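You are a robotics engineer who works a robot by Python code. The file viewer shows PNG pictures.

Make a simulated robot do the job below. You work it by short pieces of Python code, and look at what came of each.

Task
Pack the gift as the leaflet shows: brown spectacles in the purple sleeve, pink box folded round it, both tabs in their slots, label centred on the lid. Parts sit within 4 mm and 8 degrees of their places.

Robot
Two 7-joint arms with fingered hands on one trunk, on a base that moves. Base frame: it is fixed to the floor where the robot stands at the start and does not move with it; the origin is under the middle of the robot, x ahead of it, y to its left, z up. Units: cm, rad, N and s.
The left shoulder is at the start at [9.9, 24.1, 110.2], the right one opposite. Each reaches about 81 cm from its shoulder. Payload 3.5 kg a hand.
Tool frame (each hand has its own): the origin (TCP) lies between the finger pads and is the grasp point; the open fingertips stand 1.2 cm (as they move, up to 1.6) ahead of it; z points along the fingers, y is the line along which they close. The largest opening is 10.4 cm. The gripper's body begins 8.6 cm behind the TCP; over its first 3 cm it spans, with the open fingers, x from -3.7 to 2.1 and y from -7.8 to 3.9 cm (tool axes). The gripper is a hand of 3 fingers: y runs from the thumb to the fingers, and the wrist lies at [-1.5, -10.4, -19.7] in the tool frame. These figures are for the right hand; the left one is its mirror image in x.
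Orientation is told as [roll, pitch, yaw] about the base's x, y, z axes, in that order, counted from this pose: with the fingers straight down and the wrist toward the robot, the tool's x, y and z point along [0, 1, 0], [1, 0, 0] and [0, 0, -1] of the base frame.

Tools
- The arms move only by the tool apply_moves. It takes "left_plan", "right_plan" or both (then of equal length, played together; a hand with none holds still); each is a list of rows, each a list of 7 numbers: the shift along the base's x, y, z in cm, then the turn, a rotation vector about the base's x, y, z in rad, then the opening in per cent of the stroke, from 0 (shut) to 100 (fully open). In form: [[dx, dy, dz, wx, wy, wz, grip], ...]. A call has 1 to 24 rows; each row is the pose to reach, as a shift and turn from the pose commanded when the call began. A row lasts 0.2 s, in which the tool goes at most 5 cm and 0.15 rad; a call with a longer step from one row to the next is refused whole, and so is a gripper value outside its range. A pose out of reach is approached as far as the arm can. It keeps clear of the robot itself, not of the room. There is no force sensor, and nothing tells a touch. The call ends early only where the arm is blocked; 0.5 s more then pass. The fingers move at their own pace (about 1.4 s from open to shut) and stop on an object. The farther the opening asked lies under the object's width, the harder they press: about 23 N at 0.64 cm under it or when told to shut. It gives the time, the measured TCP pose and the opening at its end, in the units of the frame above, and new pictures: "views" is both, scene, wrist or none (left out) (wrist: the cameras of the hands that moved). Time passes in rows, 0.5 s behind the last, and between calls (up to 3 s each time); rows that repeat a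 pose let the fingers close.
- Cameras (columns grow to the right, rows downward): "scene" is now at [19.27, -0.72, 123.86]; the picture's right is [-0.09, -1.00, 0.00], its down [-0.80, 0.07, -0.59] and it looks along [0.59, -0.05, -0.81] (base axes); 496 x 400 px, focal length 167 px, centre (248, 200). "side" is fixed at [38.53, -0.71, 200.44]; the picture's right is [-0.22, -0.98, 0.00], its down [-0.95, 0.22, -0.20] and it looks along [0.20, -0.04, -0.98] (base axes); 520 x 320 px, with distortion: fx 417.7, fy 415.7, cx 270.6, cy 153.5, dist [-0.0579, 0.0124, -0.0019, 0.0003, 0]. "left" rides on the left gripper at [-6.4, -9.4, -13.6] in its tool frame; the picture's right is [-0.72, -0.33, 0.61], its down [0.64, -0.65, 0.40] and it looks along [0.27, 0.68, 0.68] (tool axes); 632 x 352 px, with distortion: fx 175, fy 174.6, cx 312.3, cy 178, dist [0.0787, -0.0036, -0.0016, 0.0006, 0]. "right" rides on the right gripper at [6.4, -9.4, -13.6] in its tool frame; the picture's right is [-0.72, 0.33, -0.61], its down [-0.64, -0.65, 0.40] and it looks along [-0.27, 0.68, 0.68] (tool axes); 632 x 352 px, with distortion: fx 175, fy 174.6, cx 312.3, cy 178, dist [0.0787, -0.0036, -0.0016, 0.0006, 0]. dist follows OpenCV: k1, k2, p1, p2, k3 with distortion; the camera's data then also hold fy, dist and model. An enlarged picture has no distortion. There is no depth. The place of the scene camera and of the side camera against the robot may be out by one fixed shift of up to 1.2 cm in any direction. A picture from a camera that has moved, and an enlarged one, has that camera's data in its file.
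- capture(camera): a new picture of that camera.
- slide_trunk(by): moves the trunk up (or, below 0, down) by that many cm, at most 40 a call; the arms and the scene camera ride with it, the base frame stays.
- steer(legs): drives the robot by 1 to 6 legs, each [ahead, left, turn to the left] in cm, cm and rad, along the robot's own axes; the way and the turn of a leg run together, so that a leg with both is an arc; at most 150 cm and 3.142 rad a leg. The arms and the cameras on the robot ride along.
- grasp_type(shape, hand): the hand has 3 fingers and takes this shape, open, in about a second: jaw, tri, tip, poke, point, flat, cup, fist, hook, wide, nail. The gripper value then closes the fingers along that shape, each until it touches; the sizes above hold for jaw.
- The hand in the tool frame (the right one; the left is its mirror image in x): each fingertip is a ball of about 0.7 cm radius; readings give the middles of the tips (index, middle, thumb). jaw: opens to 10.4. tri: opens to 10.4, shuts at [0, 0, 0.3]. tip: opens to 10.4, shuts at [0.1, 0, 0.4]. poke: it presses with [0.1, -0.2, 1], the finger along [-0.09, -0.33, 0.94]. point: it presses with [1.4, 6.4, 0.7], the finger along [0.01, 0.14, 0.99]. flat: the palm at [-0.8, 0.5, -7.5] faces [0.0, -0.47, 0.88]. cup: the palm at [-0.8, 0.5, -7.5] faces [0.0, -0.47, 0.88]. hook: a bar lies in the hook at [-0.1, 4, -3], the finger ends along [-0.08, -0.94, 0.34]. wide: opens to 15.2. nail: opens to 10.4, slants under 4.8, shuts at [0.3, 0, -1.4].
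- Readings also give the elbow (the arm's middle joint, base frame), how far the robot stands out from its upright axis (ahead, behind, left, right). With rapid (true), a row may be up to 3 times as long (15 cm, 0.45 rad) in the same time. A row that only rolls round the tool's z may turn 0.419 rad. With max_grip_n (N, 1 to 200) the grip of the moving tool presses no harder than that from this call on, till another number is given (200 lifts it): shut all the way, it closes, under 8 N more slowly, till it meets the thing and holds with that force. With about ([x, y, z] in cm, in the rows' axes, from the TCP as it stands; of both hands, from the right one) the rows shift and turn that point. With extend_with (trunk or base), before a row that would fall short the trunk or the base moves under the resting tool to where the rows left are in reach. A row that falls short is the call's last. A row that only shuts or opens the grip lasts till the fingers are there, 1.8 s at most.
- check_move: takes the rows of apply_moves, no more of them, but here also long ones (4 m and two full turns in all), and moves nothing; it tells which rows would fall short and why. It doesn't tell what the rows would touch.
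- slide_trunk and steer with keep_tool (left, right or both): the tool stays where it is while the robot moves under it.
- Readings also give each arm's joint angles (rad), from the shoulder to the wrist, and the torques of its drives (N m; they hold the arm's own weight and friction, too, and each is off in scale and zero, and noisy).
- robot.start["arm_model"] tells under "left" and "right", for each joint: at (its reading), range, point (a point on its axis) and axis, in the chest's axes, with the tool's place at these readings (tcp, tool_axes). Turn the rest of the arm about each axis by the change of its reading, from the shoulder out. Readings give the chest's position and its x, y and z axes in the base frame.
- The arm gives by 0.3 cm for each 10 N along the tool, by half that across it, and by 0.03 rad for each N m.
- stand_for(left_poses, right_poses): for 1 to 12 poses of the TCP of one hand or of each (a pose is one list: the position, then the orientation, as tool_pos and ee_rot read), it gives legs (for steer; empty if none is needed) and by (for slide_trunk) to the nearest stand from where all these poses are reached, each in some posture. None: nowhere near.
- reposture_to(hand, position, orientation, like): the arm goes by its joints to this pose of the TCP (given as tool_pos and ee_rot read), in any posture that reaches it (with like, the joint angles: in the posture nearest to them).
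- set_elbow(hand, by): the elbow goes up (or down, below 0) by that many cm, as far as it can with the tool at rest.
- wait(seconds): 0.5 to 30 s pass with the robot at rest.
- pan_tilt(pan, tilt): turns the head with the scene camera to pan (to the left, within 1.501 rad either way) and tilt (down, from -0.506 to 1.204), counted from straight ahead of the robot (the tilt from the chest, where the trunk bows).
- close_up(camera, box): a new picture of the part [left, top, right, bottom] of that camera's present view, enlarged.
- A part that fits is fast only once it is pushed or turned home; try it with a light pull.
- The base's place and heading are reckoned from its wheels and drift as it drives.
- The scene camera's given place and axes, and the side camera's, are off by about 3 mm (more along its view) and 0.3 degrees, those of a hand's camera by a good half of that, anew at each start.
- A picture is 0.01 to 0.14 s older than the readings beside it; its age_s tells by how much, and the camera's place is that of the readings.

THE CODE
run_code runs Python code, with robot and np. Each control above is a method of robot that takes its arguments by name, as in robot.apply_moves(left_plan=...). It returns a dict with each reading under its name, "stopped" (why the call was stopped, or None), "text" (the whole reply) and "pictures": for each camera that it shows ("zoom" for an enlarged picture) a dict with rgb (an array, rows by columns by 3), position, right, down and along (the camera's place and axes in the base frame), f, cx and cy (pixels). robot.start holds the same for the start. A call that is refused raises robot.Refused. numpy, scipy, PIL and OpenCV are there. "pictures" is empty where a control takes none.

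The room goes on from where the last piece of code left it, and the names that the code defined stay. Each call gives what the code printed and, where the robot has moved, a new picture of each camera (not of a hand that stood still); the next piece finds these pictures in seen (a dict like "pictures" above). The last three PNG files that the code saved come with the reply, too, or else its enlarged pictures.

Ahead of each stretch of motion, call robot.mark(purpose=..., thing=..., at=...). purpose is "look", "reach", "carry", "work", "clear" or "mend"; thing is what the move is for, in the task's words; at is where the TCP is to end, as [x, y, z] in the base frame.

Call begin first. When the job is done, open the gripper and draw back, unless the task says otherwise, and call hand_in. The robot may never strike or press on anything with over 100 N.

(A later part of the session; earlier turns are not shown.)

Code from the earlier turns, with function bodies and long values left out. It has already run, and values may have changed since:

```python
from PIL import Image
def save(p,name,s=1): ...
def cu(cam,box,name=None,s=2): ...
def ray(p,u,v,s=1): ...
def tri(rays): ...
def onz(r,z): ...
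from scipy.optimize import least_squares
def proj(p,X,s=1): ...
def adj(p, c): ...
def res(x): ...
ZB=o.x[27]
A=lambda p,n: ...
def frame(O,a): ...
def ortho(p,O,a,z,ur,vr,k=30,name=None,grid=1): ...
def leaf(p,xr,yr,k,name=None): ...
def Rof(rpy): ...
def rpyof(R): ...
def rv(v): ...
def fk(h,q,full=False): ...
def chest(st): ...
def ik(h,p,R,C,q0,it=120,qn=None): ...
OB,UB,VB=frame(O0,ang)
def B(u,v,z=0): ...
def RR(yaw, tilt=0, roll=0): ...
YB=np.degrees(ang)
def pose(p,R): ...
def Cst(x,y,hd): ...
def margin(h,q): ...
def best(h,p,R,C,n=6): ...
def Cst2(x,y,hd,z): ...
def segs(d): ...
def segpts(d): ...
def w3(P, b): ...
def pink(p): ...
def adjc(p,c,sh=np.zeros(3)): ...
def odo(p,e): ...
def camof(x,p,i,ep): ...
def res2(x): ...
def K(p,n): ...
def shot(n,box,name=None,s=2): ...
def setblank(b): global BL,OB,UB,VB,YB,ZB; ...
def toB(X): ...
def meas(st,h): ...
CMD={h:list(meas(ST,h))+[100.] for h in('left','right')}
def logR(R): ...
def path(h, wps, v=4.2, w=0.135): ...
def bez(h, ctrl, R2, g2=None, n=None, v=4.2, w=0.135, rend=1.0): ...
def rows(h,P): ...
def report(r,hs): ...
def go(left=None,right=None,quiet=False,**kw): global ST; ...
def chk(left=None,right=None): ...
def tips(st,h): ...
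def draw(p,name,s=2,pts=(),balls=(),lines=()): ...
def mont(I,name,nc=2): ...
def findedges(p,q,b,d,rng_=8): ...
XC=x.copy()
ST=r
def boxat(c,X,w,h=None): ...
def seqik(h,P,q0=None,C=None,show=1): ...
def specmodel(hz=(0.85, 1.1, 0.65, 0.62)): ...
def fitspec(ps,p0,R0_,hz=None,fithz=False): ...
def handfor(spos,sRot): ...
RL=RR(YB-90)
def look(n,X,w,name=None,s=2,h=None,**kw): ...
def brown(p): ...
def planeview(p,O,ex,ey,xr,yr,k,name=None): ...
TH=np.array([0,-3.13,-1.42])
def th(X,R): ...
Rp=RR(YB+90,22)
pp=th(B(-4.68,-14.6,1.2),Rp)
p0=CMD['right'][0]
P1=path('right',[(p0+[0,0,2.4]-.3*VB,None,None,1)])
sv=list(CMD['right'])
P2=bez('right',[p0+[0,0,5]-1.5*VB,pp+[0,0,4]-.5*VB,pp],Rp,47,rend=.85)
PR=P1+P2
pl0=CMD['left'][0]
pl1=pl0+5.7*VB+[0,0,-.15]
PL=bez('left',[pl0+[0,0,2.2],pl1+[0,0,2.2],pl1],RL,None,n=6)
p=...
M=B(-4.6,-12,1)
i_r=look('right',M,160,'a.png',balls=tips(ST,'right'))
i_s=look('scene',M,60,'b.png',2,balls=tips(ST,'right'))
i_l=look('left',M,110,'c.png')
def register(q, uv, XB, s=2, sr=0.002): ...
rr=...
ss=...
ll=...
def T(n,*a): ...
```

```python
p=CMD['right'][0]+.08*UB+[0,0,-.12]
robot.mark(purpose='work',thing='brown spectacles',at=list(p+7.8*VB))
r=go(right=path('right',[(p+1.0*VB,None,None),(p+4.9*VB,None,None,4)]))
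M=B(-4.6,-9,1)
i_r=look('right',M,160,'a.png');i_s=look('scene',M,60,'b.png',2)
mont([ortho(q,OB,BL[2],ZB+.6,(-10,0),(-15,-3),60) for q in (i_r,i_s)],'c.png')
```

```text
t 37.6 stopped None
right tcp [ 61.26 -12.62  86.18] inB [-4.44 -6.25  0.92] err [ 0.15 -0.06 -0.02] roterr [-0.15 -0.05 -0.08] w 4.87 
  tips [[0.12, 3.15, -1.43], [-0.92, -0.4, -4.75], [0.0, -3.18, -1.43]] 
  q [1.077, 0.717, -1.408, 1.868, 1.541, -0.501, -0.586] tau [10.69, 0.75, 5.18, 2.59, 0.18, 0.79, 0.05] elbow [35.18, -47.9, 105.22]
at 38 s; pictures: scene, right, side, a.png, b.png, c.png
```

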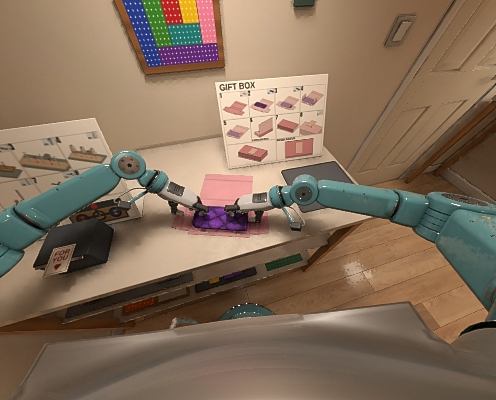

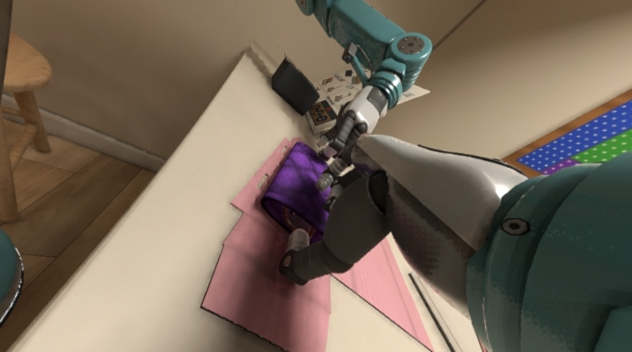

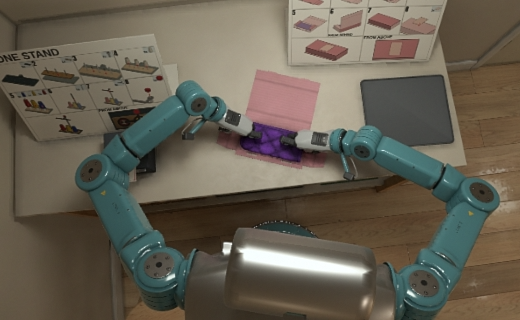

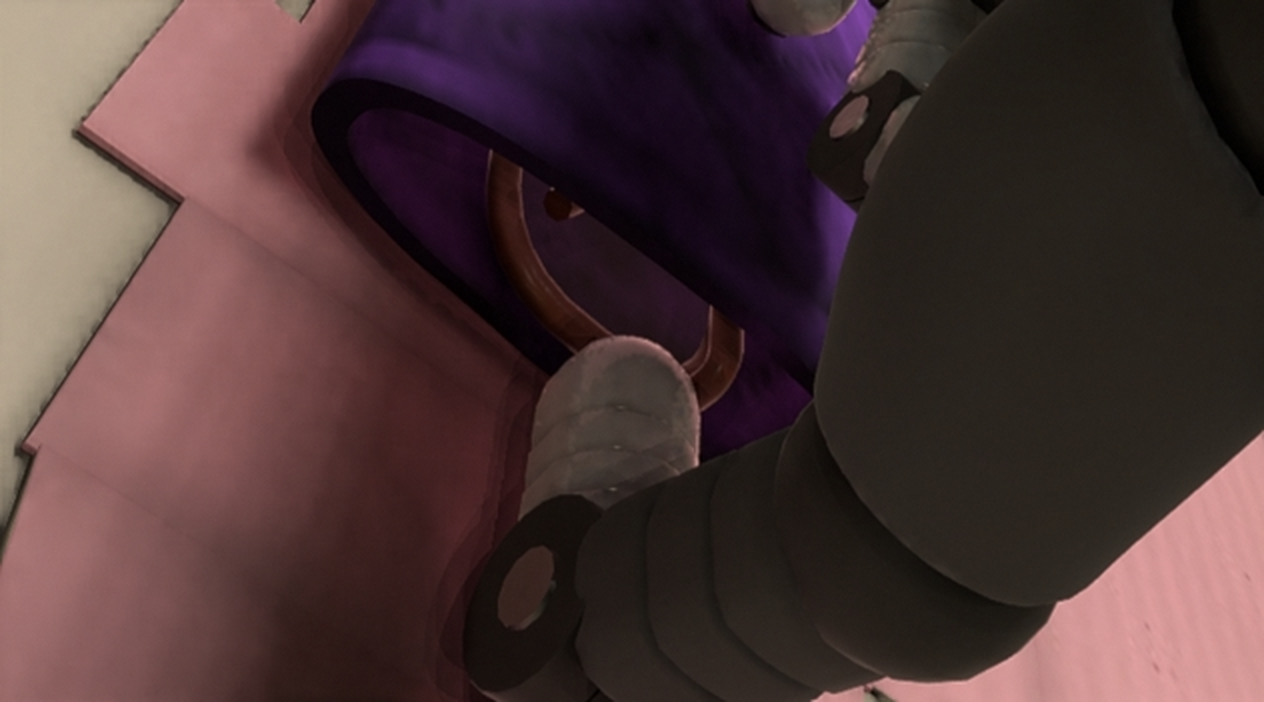

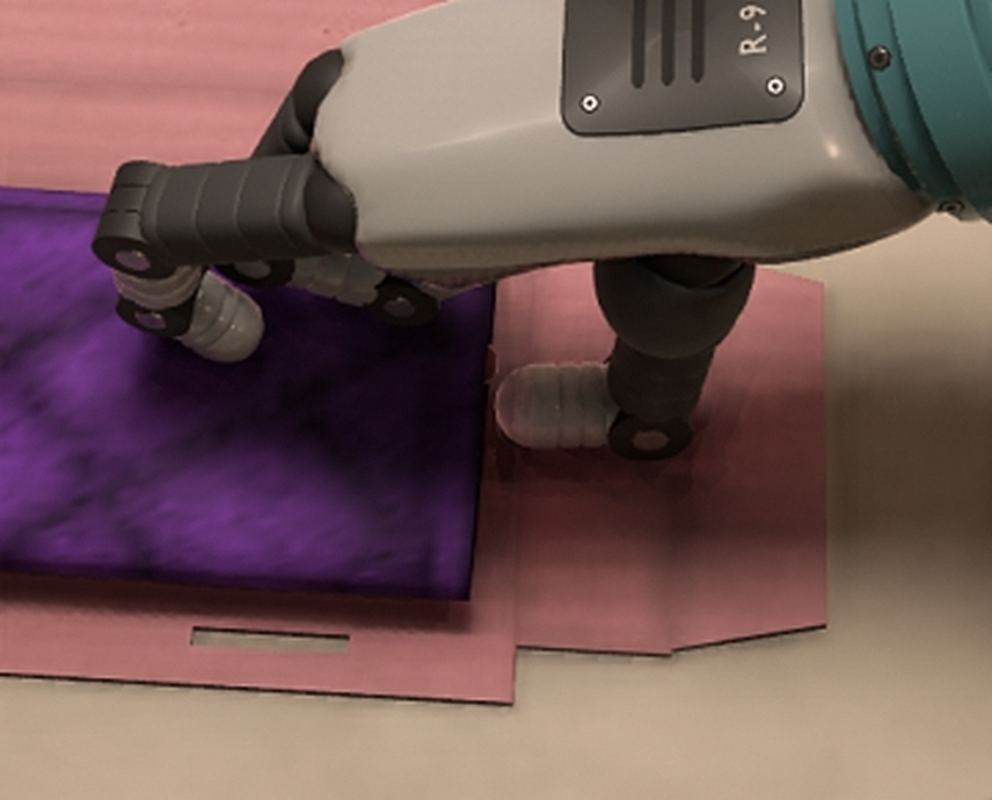

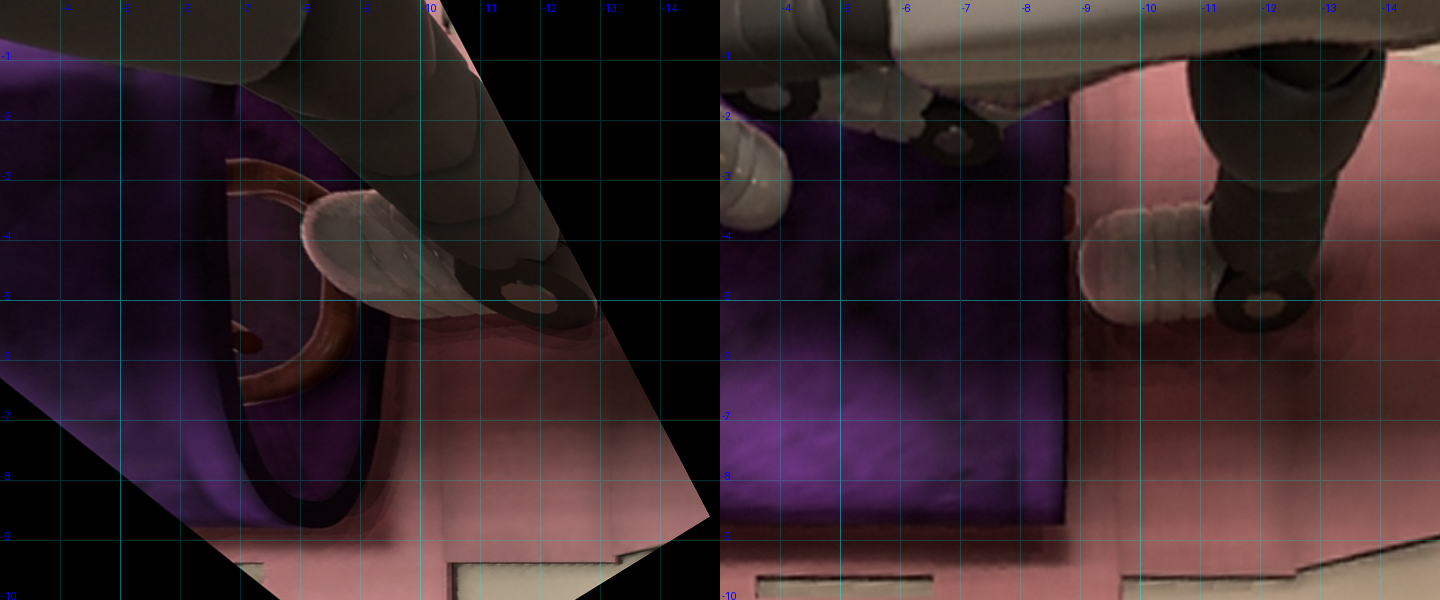

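```python
p=CMD['right'][0]+2.3*VB
r=go(right=path('right',[(p,None,None,3)]))
M=B(-4.6,-8,1)
i_r=look('right',M,160,'a.png');i_s=look('scene',M,60,'b.png',2)
robot.mark(purpose='clear',thing='brown spectacles',at=list(p-8*VB))
r=go(right=path('right',[(p-3*VB,None,None,2),(p-8*VB,None,None,2)]))
j_r=look('right',M,130,'c.png')
```

```text
t 38.5 stopped None
right tcp [ 62.18 -10.61  86.2 ] inB [-4.49 -4.04  0.94] err [ 0.07 -0.12  0.  ] roterr [-0.15 -0.05 -0.08] w 4.88 
  tips [[0.12, 3.15, -1.43], [-0.92, -0.4, -4.75], [0.0, -3.18, -1.43]] 
  q [1.107, 0.649, -1.438, 1.833, 1.484, -0.489, -0.51] tau [10.28, 0.45, 4.51, 2.22, 0.13, 0.61, 0.06] elbow [36.65, -46.04, 104.97]
t 39.8 stopped None
right tcp [ 58.63 -17.8   86.15] inB [ -4.56 -12.06   0.89] err [-0.   -0.1  -0.05] roterr [ 0.01 -0.12 -0.14] w 4.88 
  tips [[0.12, 3.15, -1.43], [-0.92, -0.4, -4.75], [0.0, -3.18, -1.43]] 
  q [1.014, 0.887, -1.351, 1.93, 1.737, -0.52, -0.817] tau [9.58, 1.92, 5.01, 2.59, 0.28, 0.55, 0.08] elbow [30.69, -50.51, 106.22]
at 40 s; pictures: scene, right, side, a.png, b.png, c.png
```

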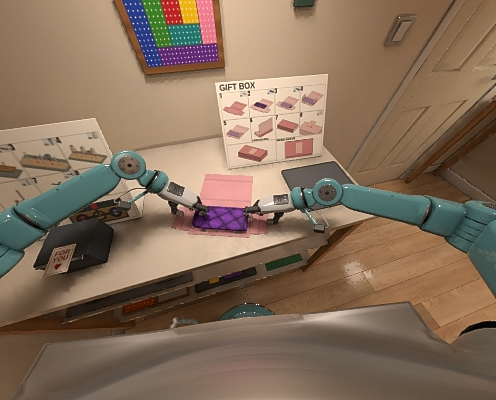

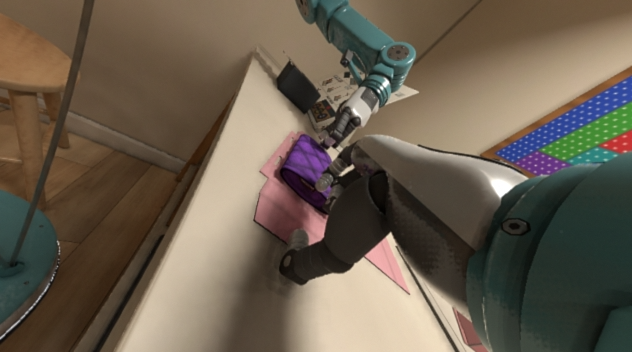

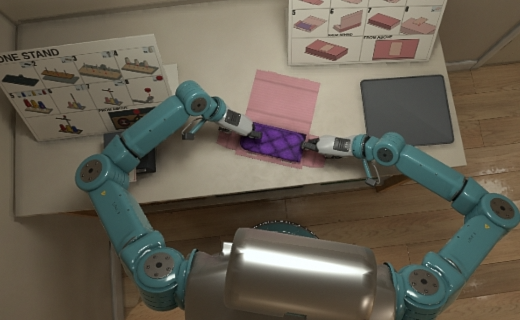

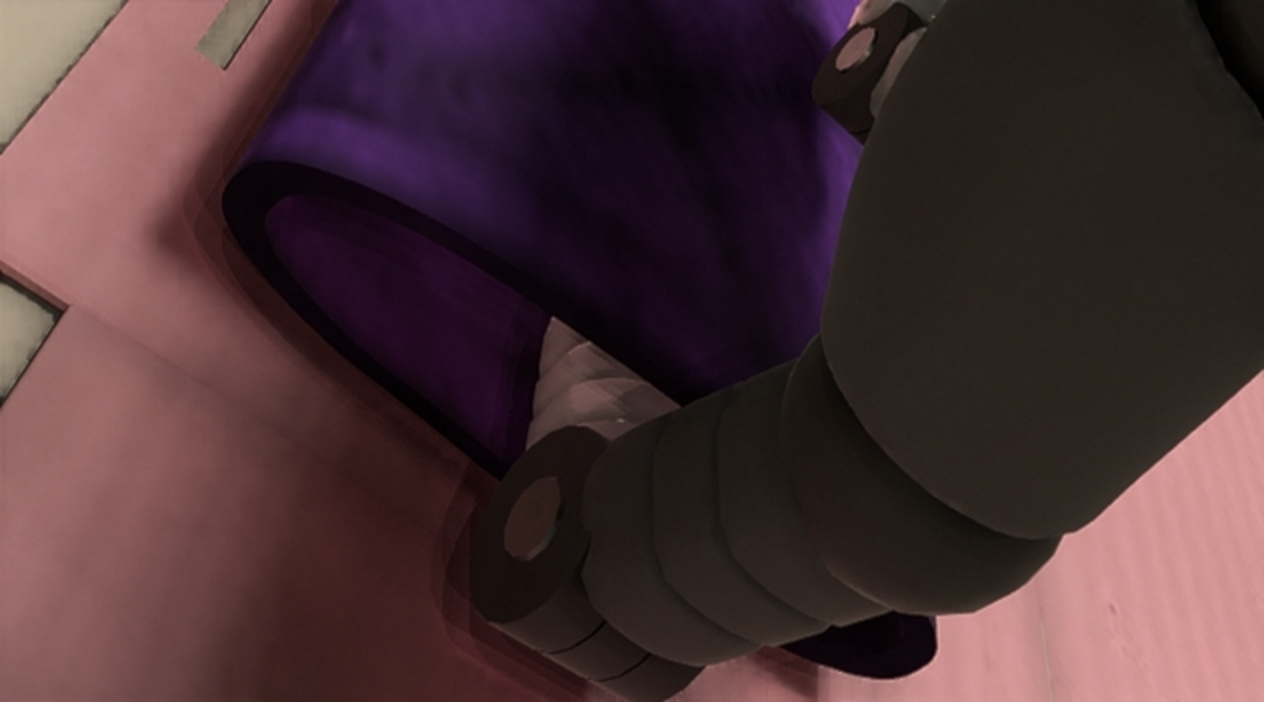

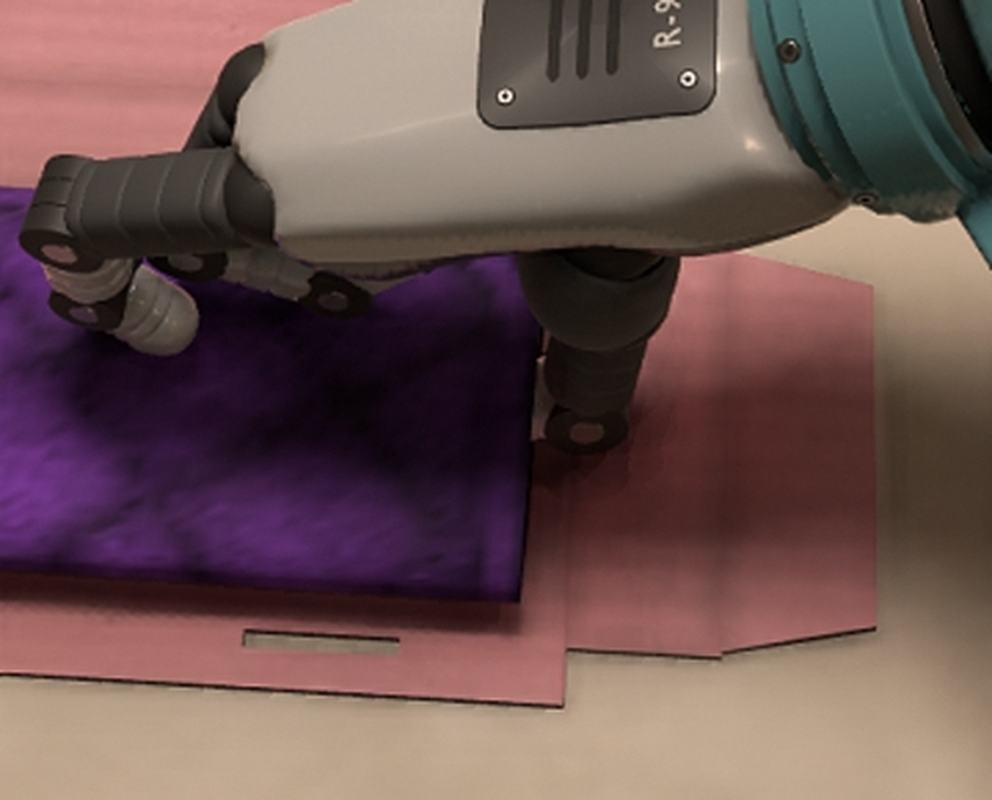

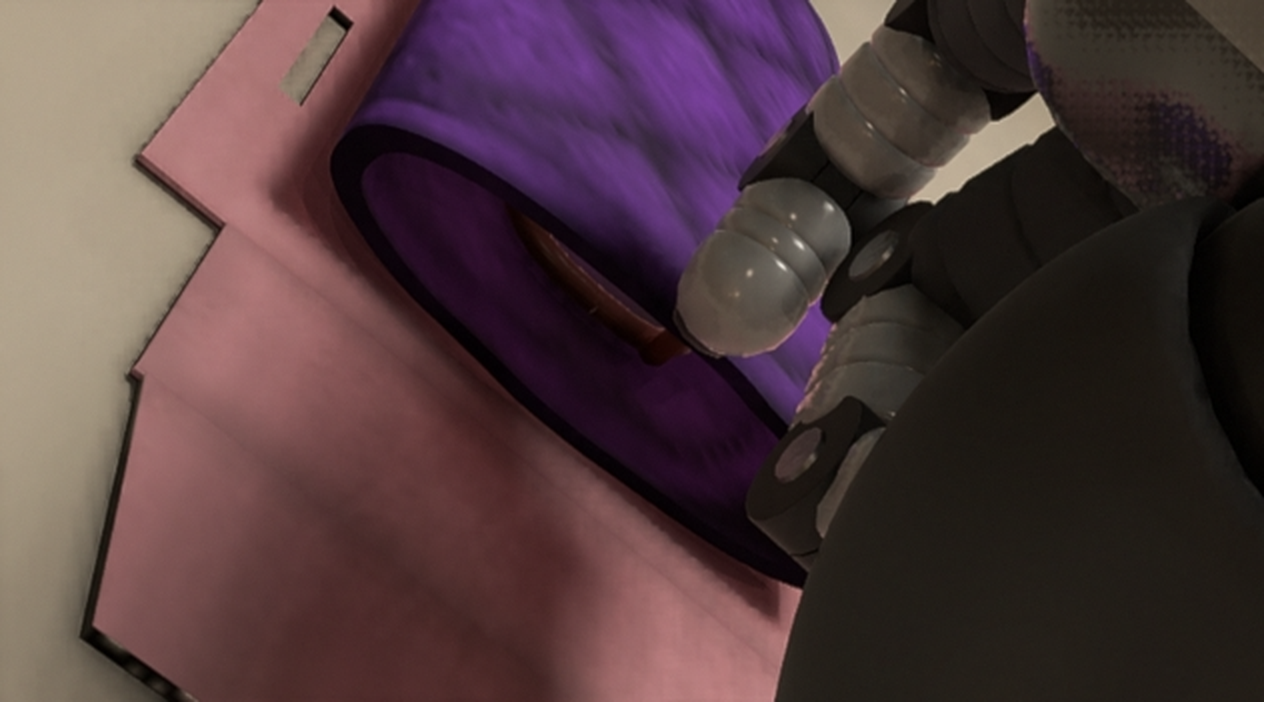

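```python
rr=register(j_r,[(93,626),(138,372),(222,220),(140,156)],[(-8.53,-15.55,0),(-9.3,-12.55,0),(-9.3,-9.62,0),(-10.46,-9.6,0)])
a=ortho(rr,OB,BL[2],ZB+.6,(-10,0),(-13,-3),70)
a=Image.fromarray((255*(np.asarray(a)/255.)**.6).astype(np.uint8));a.save('a.png')
d_=look('side',B(0,0,0),130);s_=look('scene',B(-3,0,0),110)
mont([ortho(q,OB,BL[2],z,(-12,4),(-17,17),26) for q,z in((d_,ZB),(s_,ZB),(d_,ZB+1.15),(s_,ZB+1.15))],'b.png')
look('left',B(-4.7,-15,1),70,'c.png');
```

```text
reg [0.11 0.2  0.15] 9.96
at 40 s; pictures: a.png, b.png, c.png
```

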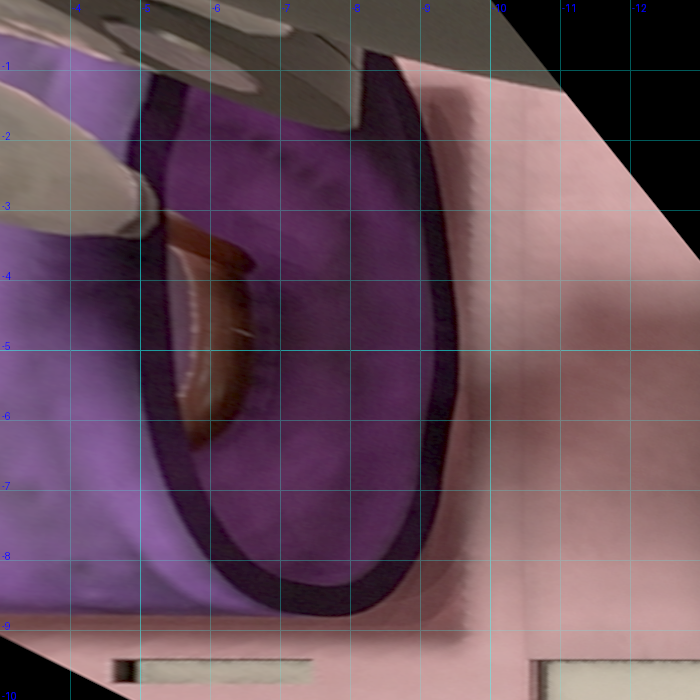

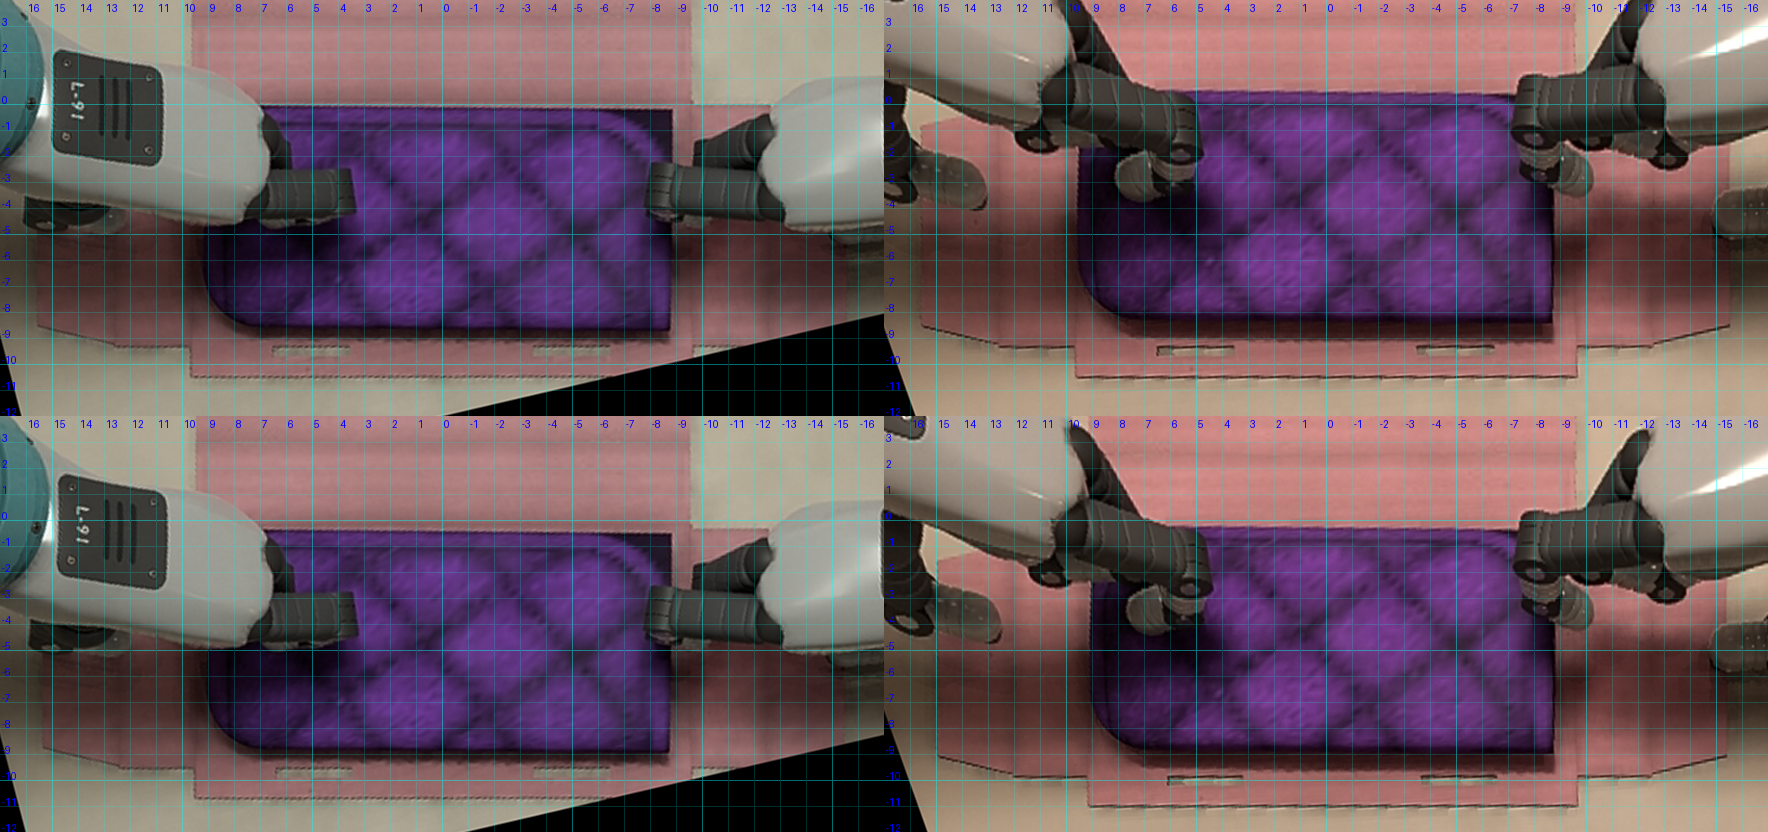

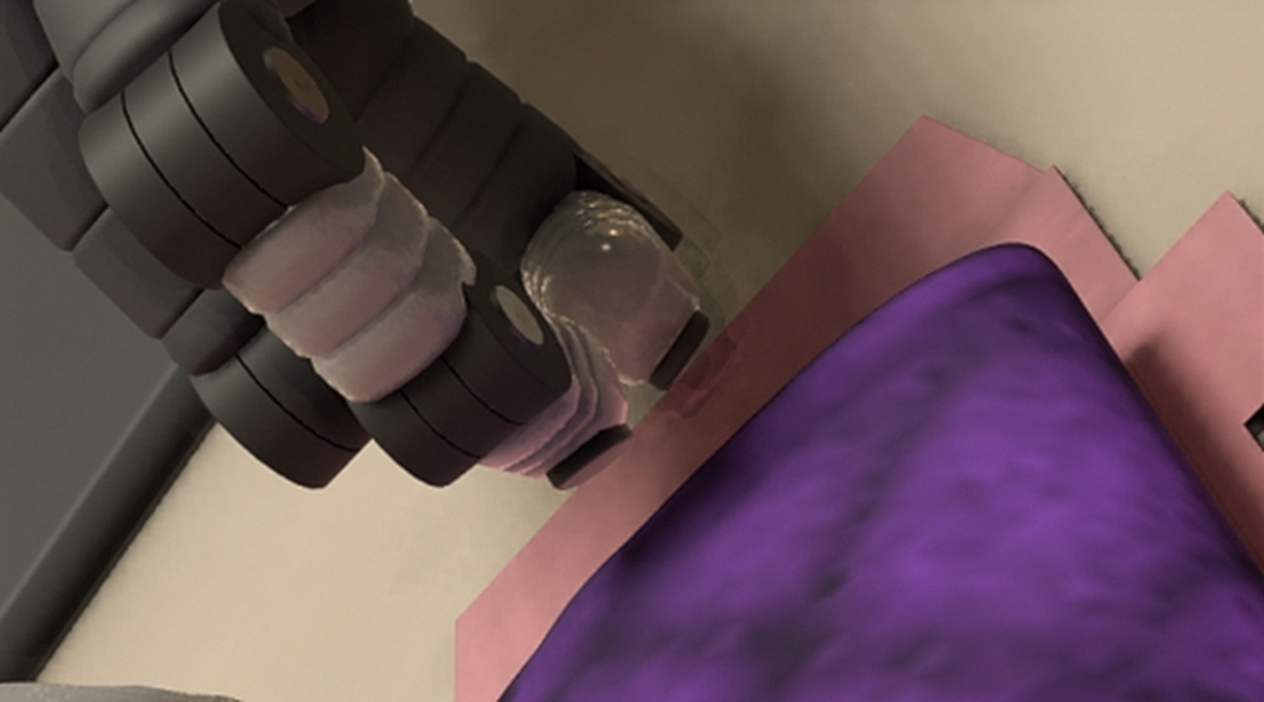

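```python
TH2=np.array([0,-2.02,-1.45])
def th2(X,R): return X-R@TH2
Rf=RR(YB+90,7);pf=th2(B(-4.68,-16.9,.5),Rf)
robot.mark(purpose='reach',thing='pink box, right side flap',at=list(pf))
r=go(right=path('right',[(th2(B(-4.68,-16.8,1.5),RR(YB+90,14)),RR(YB+90,14),25,2),(pf+[0,0,.5],Rf,25),(pf,Rf,25)]))
print(toB(tips(ST,'right')))
M=B(-4.7,-15.5,.5)
i_r=look('right',M,110,'a.png');i_s=look('scene',M,45,'b.png',2);i_l=look('left',M,60,'c.png')
```

```text
t 41.1 stopped None
right tcp [ 57.25 -20.15  84.58] inB [ -4.78 -14.78  -0.68] err [-0.11 -0.01  0.01] roterr [ 0.09  0.21 -0.24] w 2.64 
  tips [[0.22, 1.76, -1.44], [-0.86, -0.41, -4.77], [0.17, -2.06, -1.49]] 
  q [1.173, 0.871, -1.473, 1.965, 1.456, -0.698, -0.468] tau [9.14, 1.43, 5.22, 2.15, 0.26, 0.75, -0.02] elbow [32.66, -50.73, 108.6]
[[ -4.99 -13.2    0.96]
 [ -3.9  -15.77   4.  ]
 [ -4.95 -17.     0.55]]
at 41 s; pictures: scene, right, side, a.png, b.png, c.png
```

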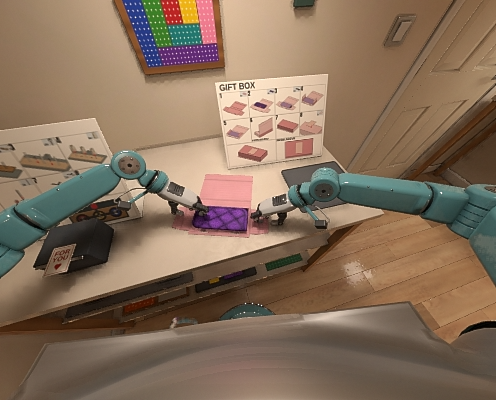

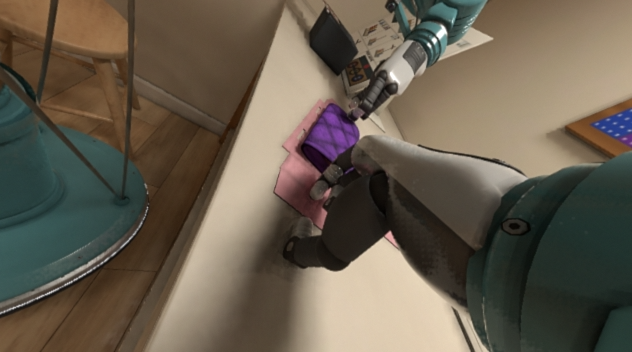

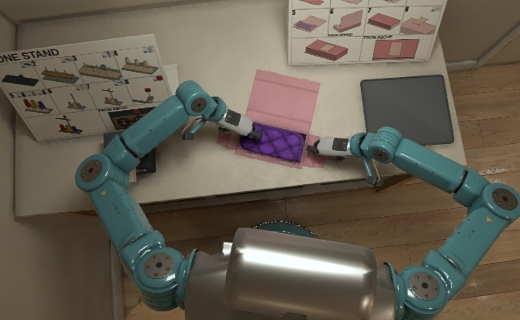

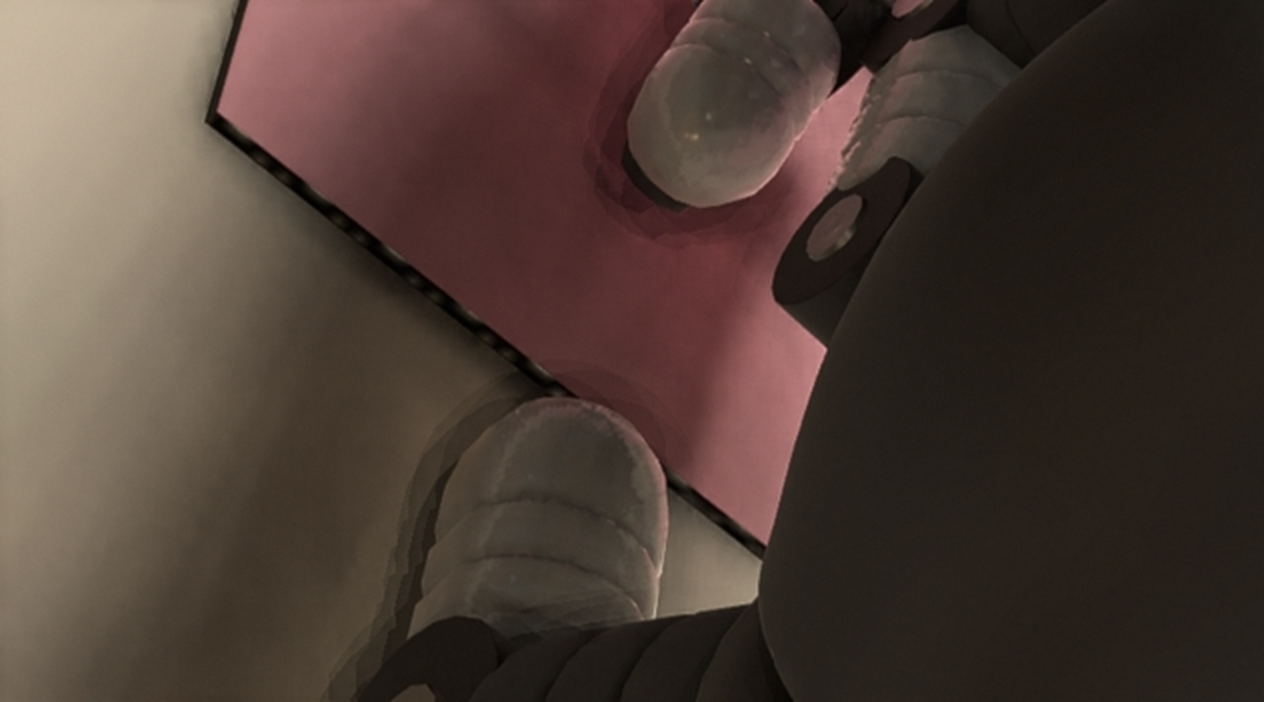

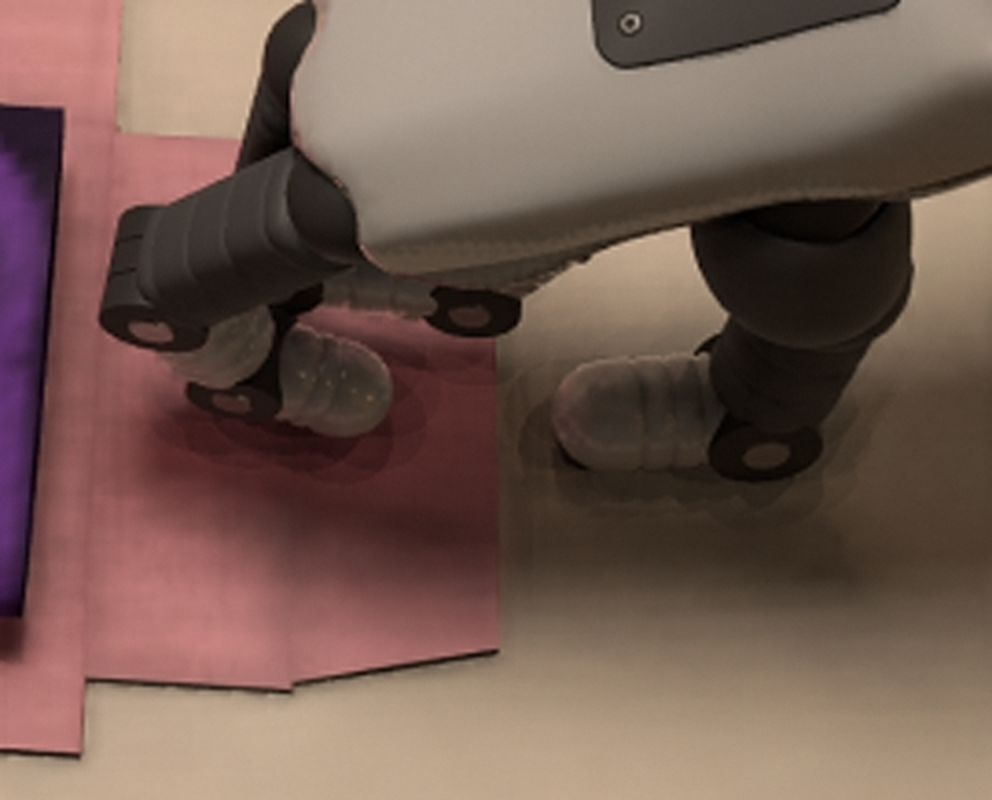

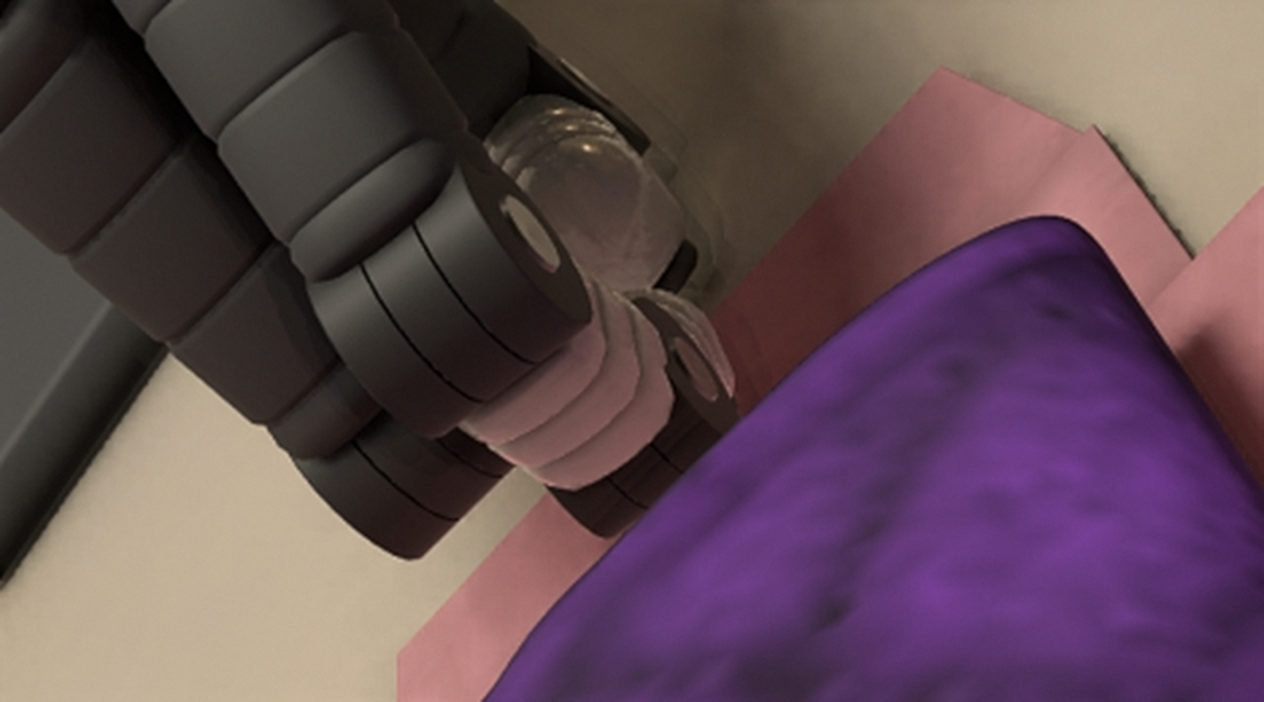

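```python
ss=register(i_s,[(498,650),(292,688),(82,753),(86,679)],[(-8.53,-15.55,0),(-9.3,-12.55,0),(-10.46,-9.6,0),(-9.3,-9.62,0)])
ll=register(i_l,[(942,67),(1096,126),(397,655)],[(-8.53,-15.55,0),(-9.3,-12.55,0),(-.82,-15.55,0)])
T('nail corner',(ss,570,460),(ll,690,248));T('ball',(ss,606,414),(ll,590,205));T('idx DIP',(ss,233,400),(ll,692,367))
def onv(r,v):
    o,d=r;return o+d*((v-toB(o)[1])/(d@VB))
print([toB(onv(ray(ll,*a,2),-16.5)) for a in [(690,243),(697,258),(668,291)]])
a=onz(ray(i_r,219,112,2),ZB);print(toB(a),toB(onv(ray(i_r,207,122,2),toB(a)[1])))
print(toB(ll['position']))
```

```text
reg [-0.07  0.04  0.13] 2.4
reg [ 0.07 -0.04 -0.07] 2.37
nail corner [ -5.52 -16.57   0.19] [0.03 0.03]
ball [ -5.13 -17.02   0.99] [0.01 0.01]
idx DIP [ -5.6  -11.54   1.61] [0.02 0.02]
[array([ -5.59, -16.5 ,   0.24]), array([ -5.53, -16.5 ,   0.09]), array([ -5.11, -16.5 ,   0.08])]
[ -8.5  -15.77   0.  ] [ -8.5  -15.77  -0.18]
[-11.19  18.73  15.1 ]
at 41 s; pictures: none, as the robot has not moved
```

```python
p=CMD['right'][0]+[0,0,-.4]+.2*UB
robot.mark(purpose='work',thing='pink box, right side flap',at=list(p+1.3*VB))
r=go(right=path('right',[(p+.2*VB,None,None),(p+1.3*VB,None,None,3)]))
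print(toB(tips(ST,'right')))
i_r=look('right',M,110,'a.png');i_s=look('scene',M,45,'b.png',2);i_l=look('left',M,60,'c.png')
```

```text
t 42.4 stopped None
right tcp [ 58.01 -19.27  84.55] inB [ -4.48 -13.65  -0.71] err [-0.1  -0.21  0.38] roterr [-0.24  0.05 -0.22] w 2.69 
  tips [[0.27, 1.97, -1.44], [-0.92, -0.31, -4.66], [0.17, -2.06, -1.49]] 
  q [1.175, 0.827, -1.473, 1.944, 1.424, -0.705, -0.433] tau [6.7, -1.16, 2.58, 2.06, 0.16, 0.82, 0.07] elbow [33.71, -49.86, 108.03]
[[ -4.74 -11.87   0.95]
 [ -3.57 -14.51   3.88]
 [ -4.66 -15.87   0.53]]
at 42 s; pictures: scene, right, side, a.png, b.png, c.png
```

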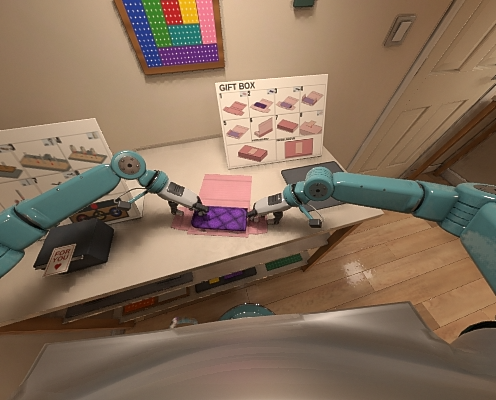

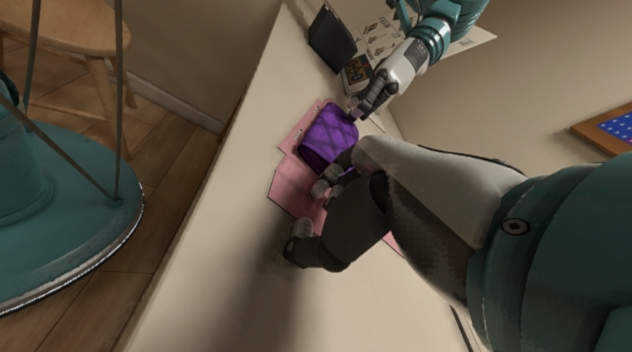

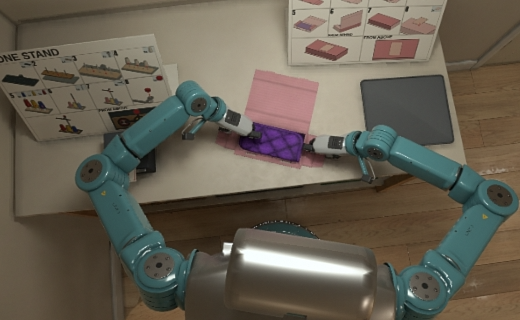

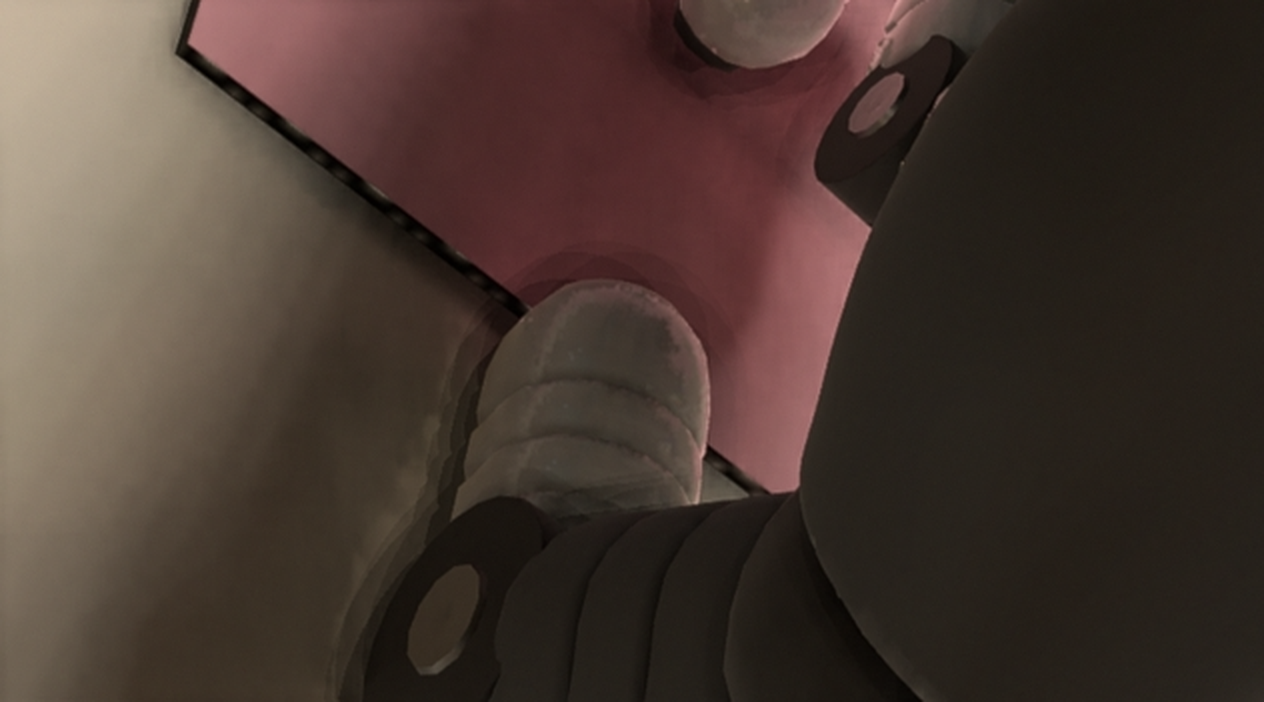

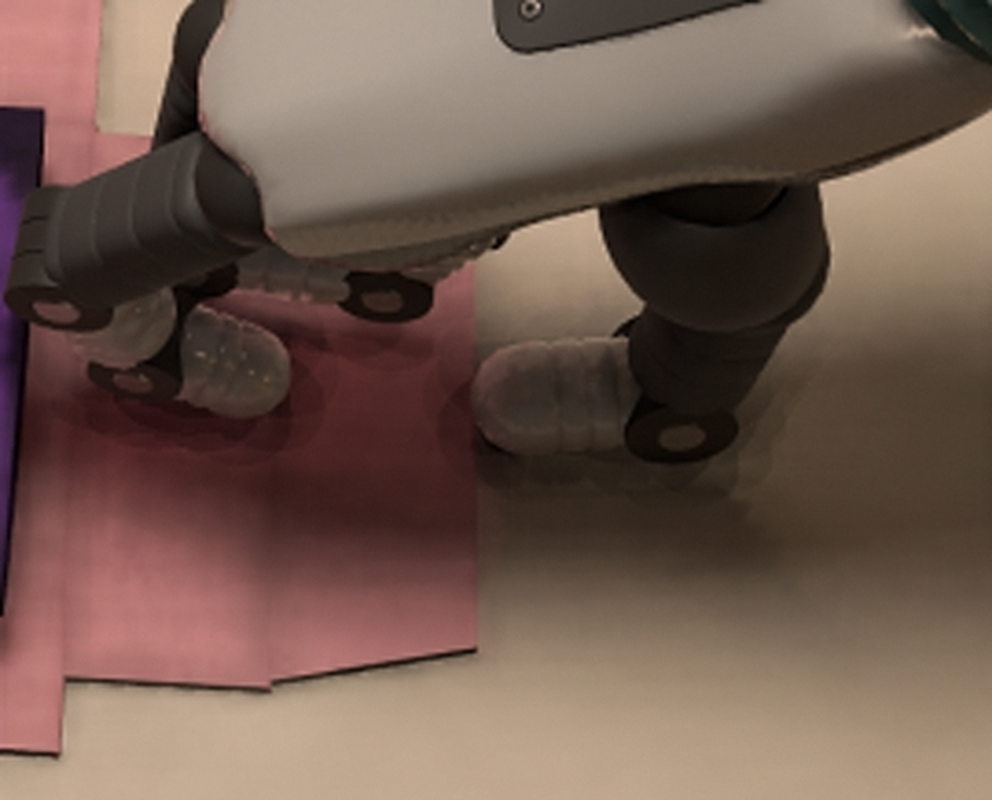

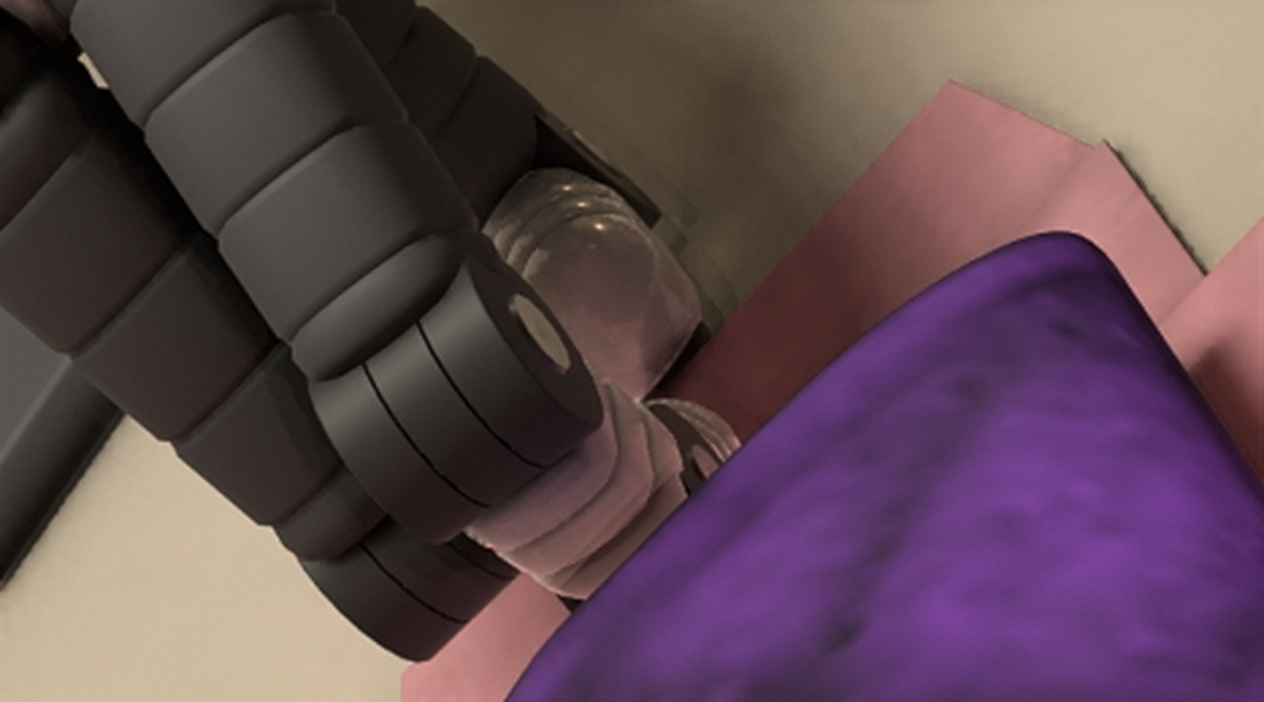

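```python
d_=look('side',B(0,0,0),150);s_=look('scene',B(0,0,0),125)
def fitblank(ps,b=None,rgs=(8,4),sel=None):
    b=np.array(BL if b is None else b)
    for rg in rgs:
        E=[findedges(p,p,b,XC[34:38],rg) for p in ps];P,_=segpts(XC[34:38])
        if sel: E=[e[sel(P[e[:,0].astype(int)])] if len(e) else e for e in E]
        def f(x):
            X=w3(P,np.r_[x,b[3]]);return np.concatenate([((proj(p,X[e[:,0].astype(int)])-e[:,1:3])*e[:,3:5]).sum(1) for p,e in zip(ps,E) if len(e)])
        o=least_squares(f,b[:3],loss='soft_l1');b[:3]=o.x
    print('blank',[len(e) for e in E],round(o.cost,1),'shift',toB(np.r_[b[:2],ZB]),'yaw',np.degrees(b[2]));return b
fitblank([d_]);fitblank([s_])
mont([ortho(q,OB,BL[2],z,(-12,4),(-17,17),26) for q,z in((d_,ZB),(s_,ZB),(d_,ZB+1.15),(s_,ZB+1.15))],'b.png')
print(toB(meas(ST,'left')[0]),ST['left_fingertips'],ST['left_joint torques'])
q=look('left',B(-4.7,-15.3,.2),32);im=(255*(np.asarray(q['rgb'])/255.)**.6).astype(np.uint8);Image.fromarray(im).resize((1264,702),Image.LANCZOS).save('a.png')
q=look('scene',B(-4.7,-16.5,.2),24);im=(255*(np.asarray(q['rgb'])/255.)**.5).astype(np.uint8);Image.fromarray(im).resize((992,800),Image.LANCZOS).save('c.png')
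```

```text
blank [71] 0.2 shift [-0.04  0.34  0.  ] yaw -25.634917718608083
blank [86] 0.4 shift [-0.03  0.32  0.  ] yaw -25.625442816757403
[-4.66  9.19  1.69] [[-0.13, 3.01, -1.41], [0.9, -0.39, -4.66], [-0.15, -3.14, -1.44]] [7.55, 2.28, 5.69, 1.85, 0.31, 0.09, -0.18]
at 42 s; pictures: b.png, a.png, c.png
```

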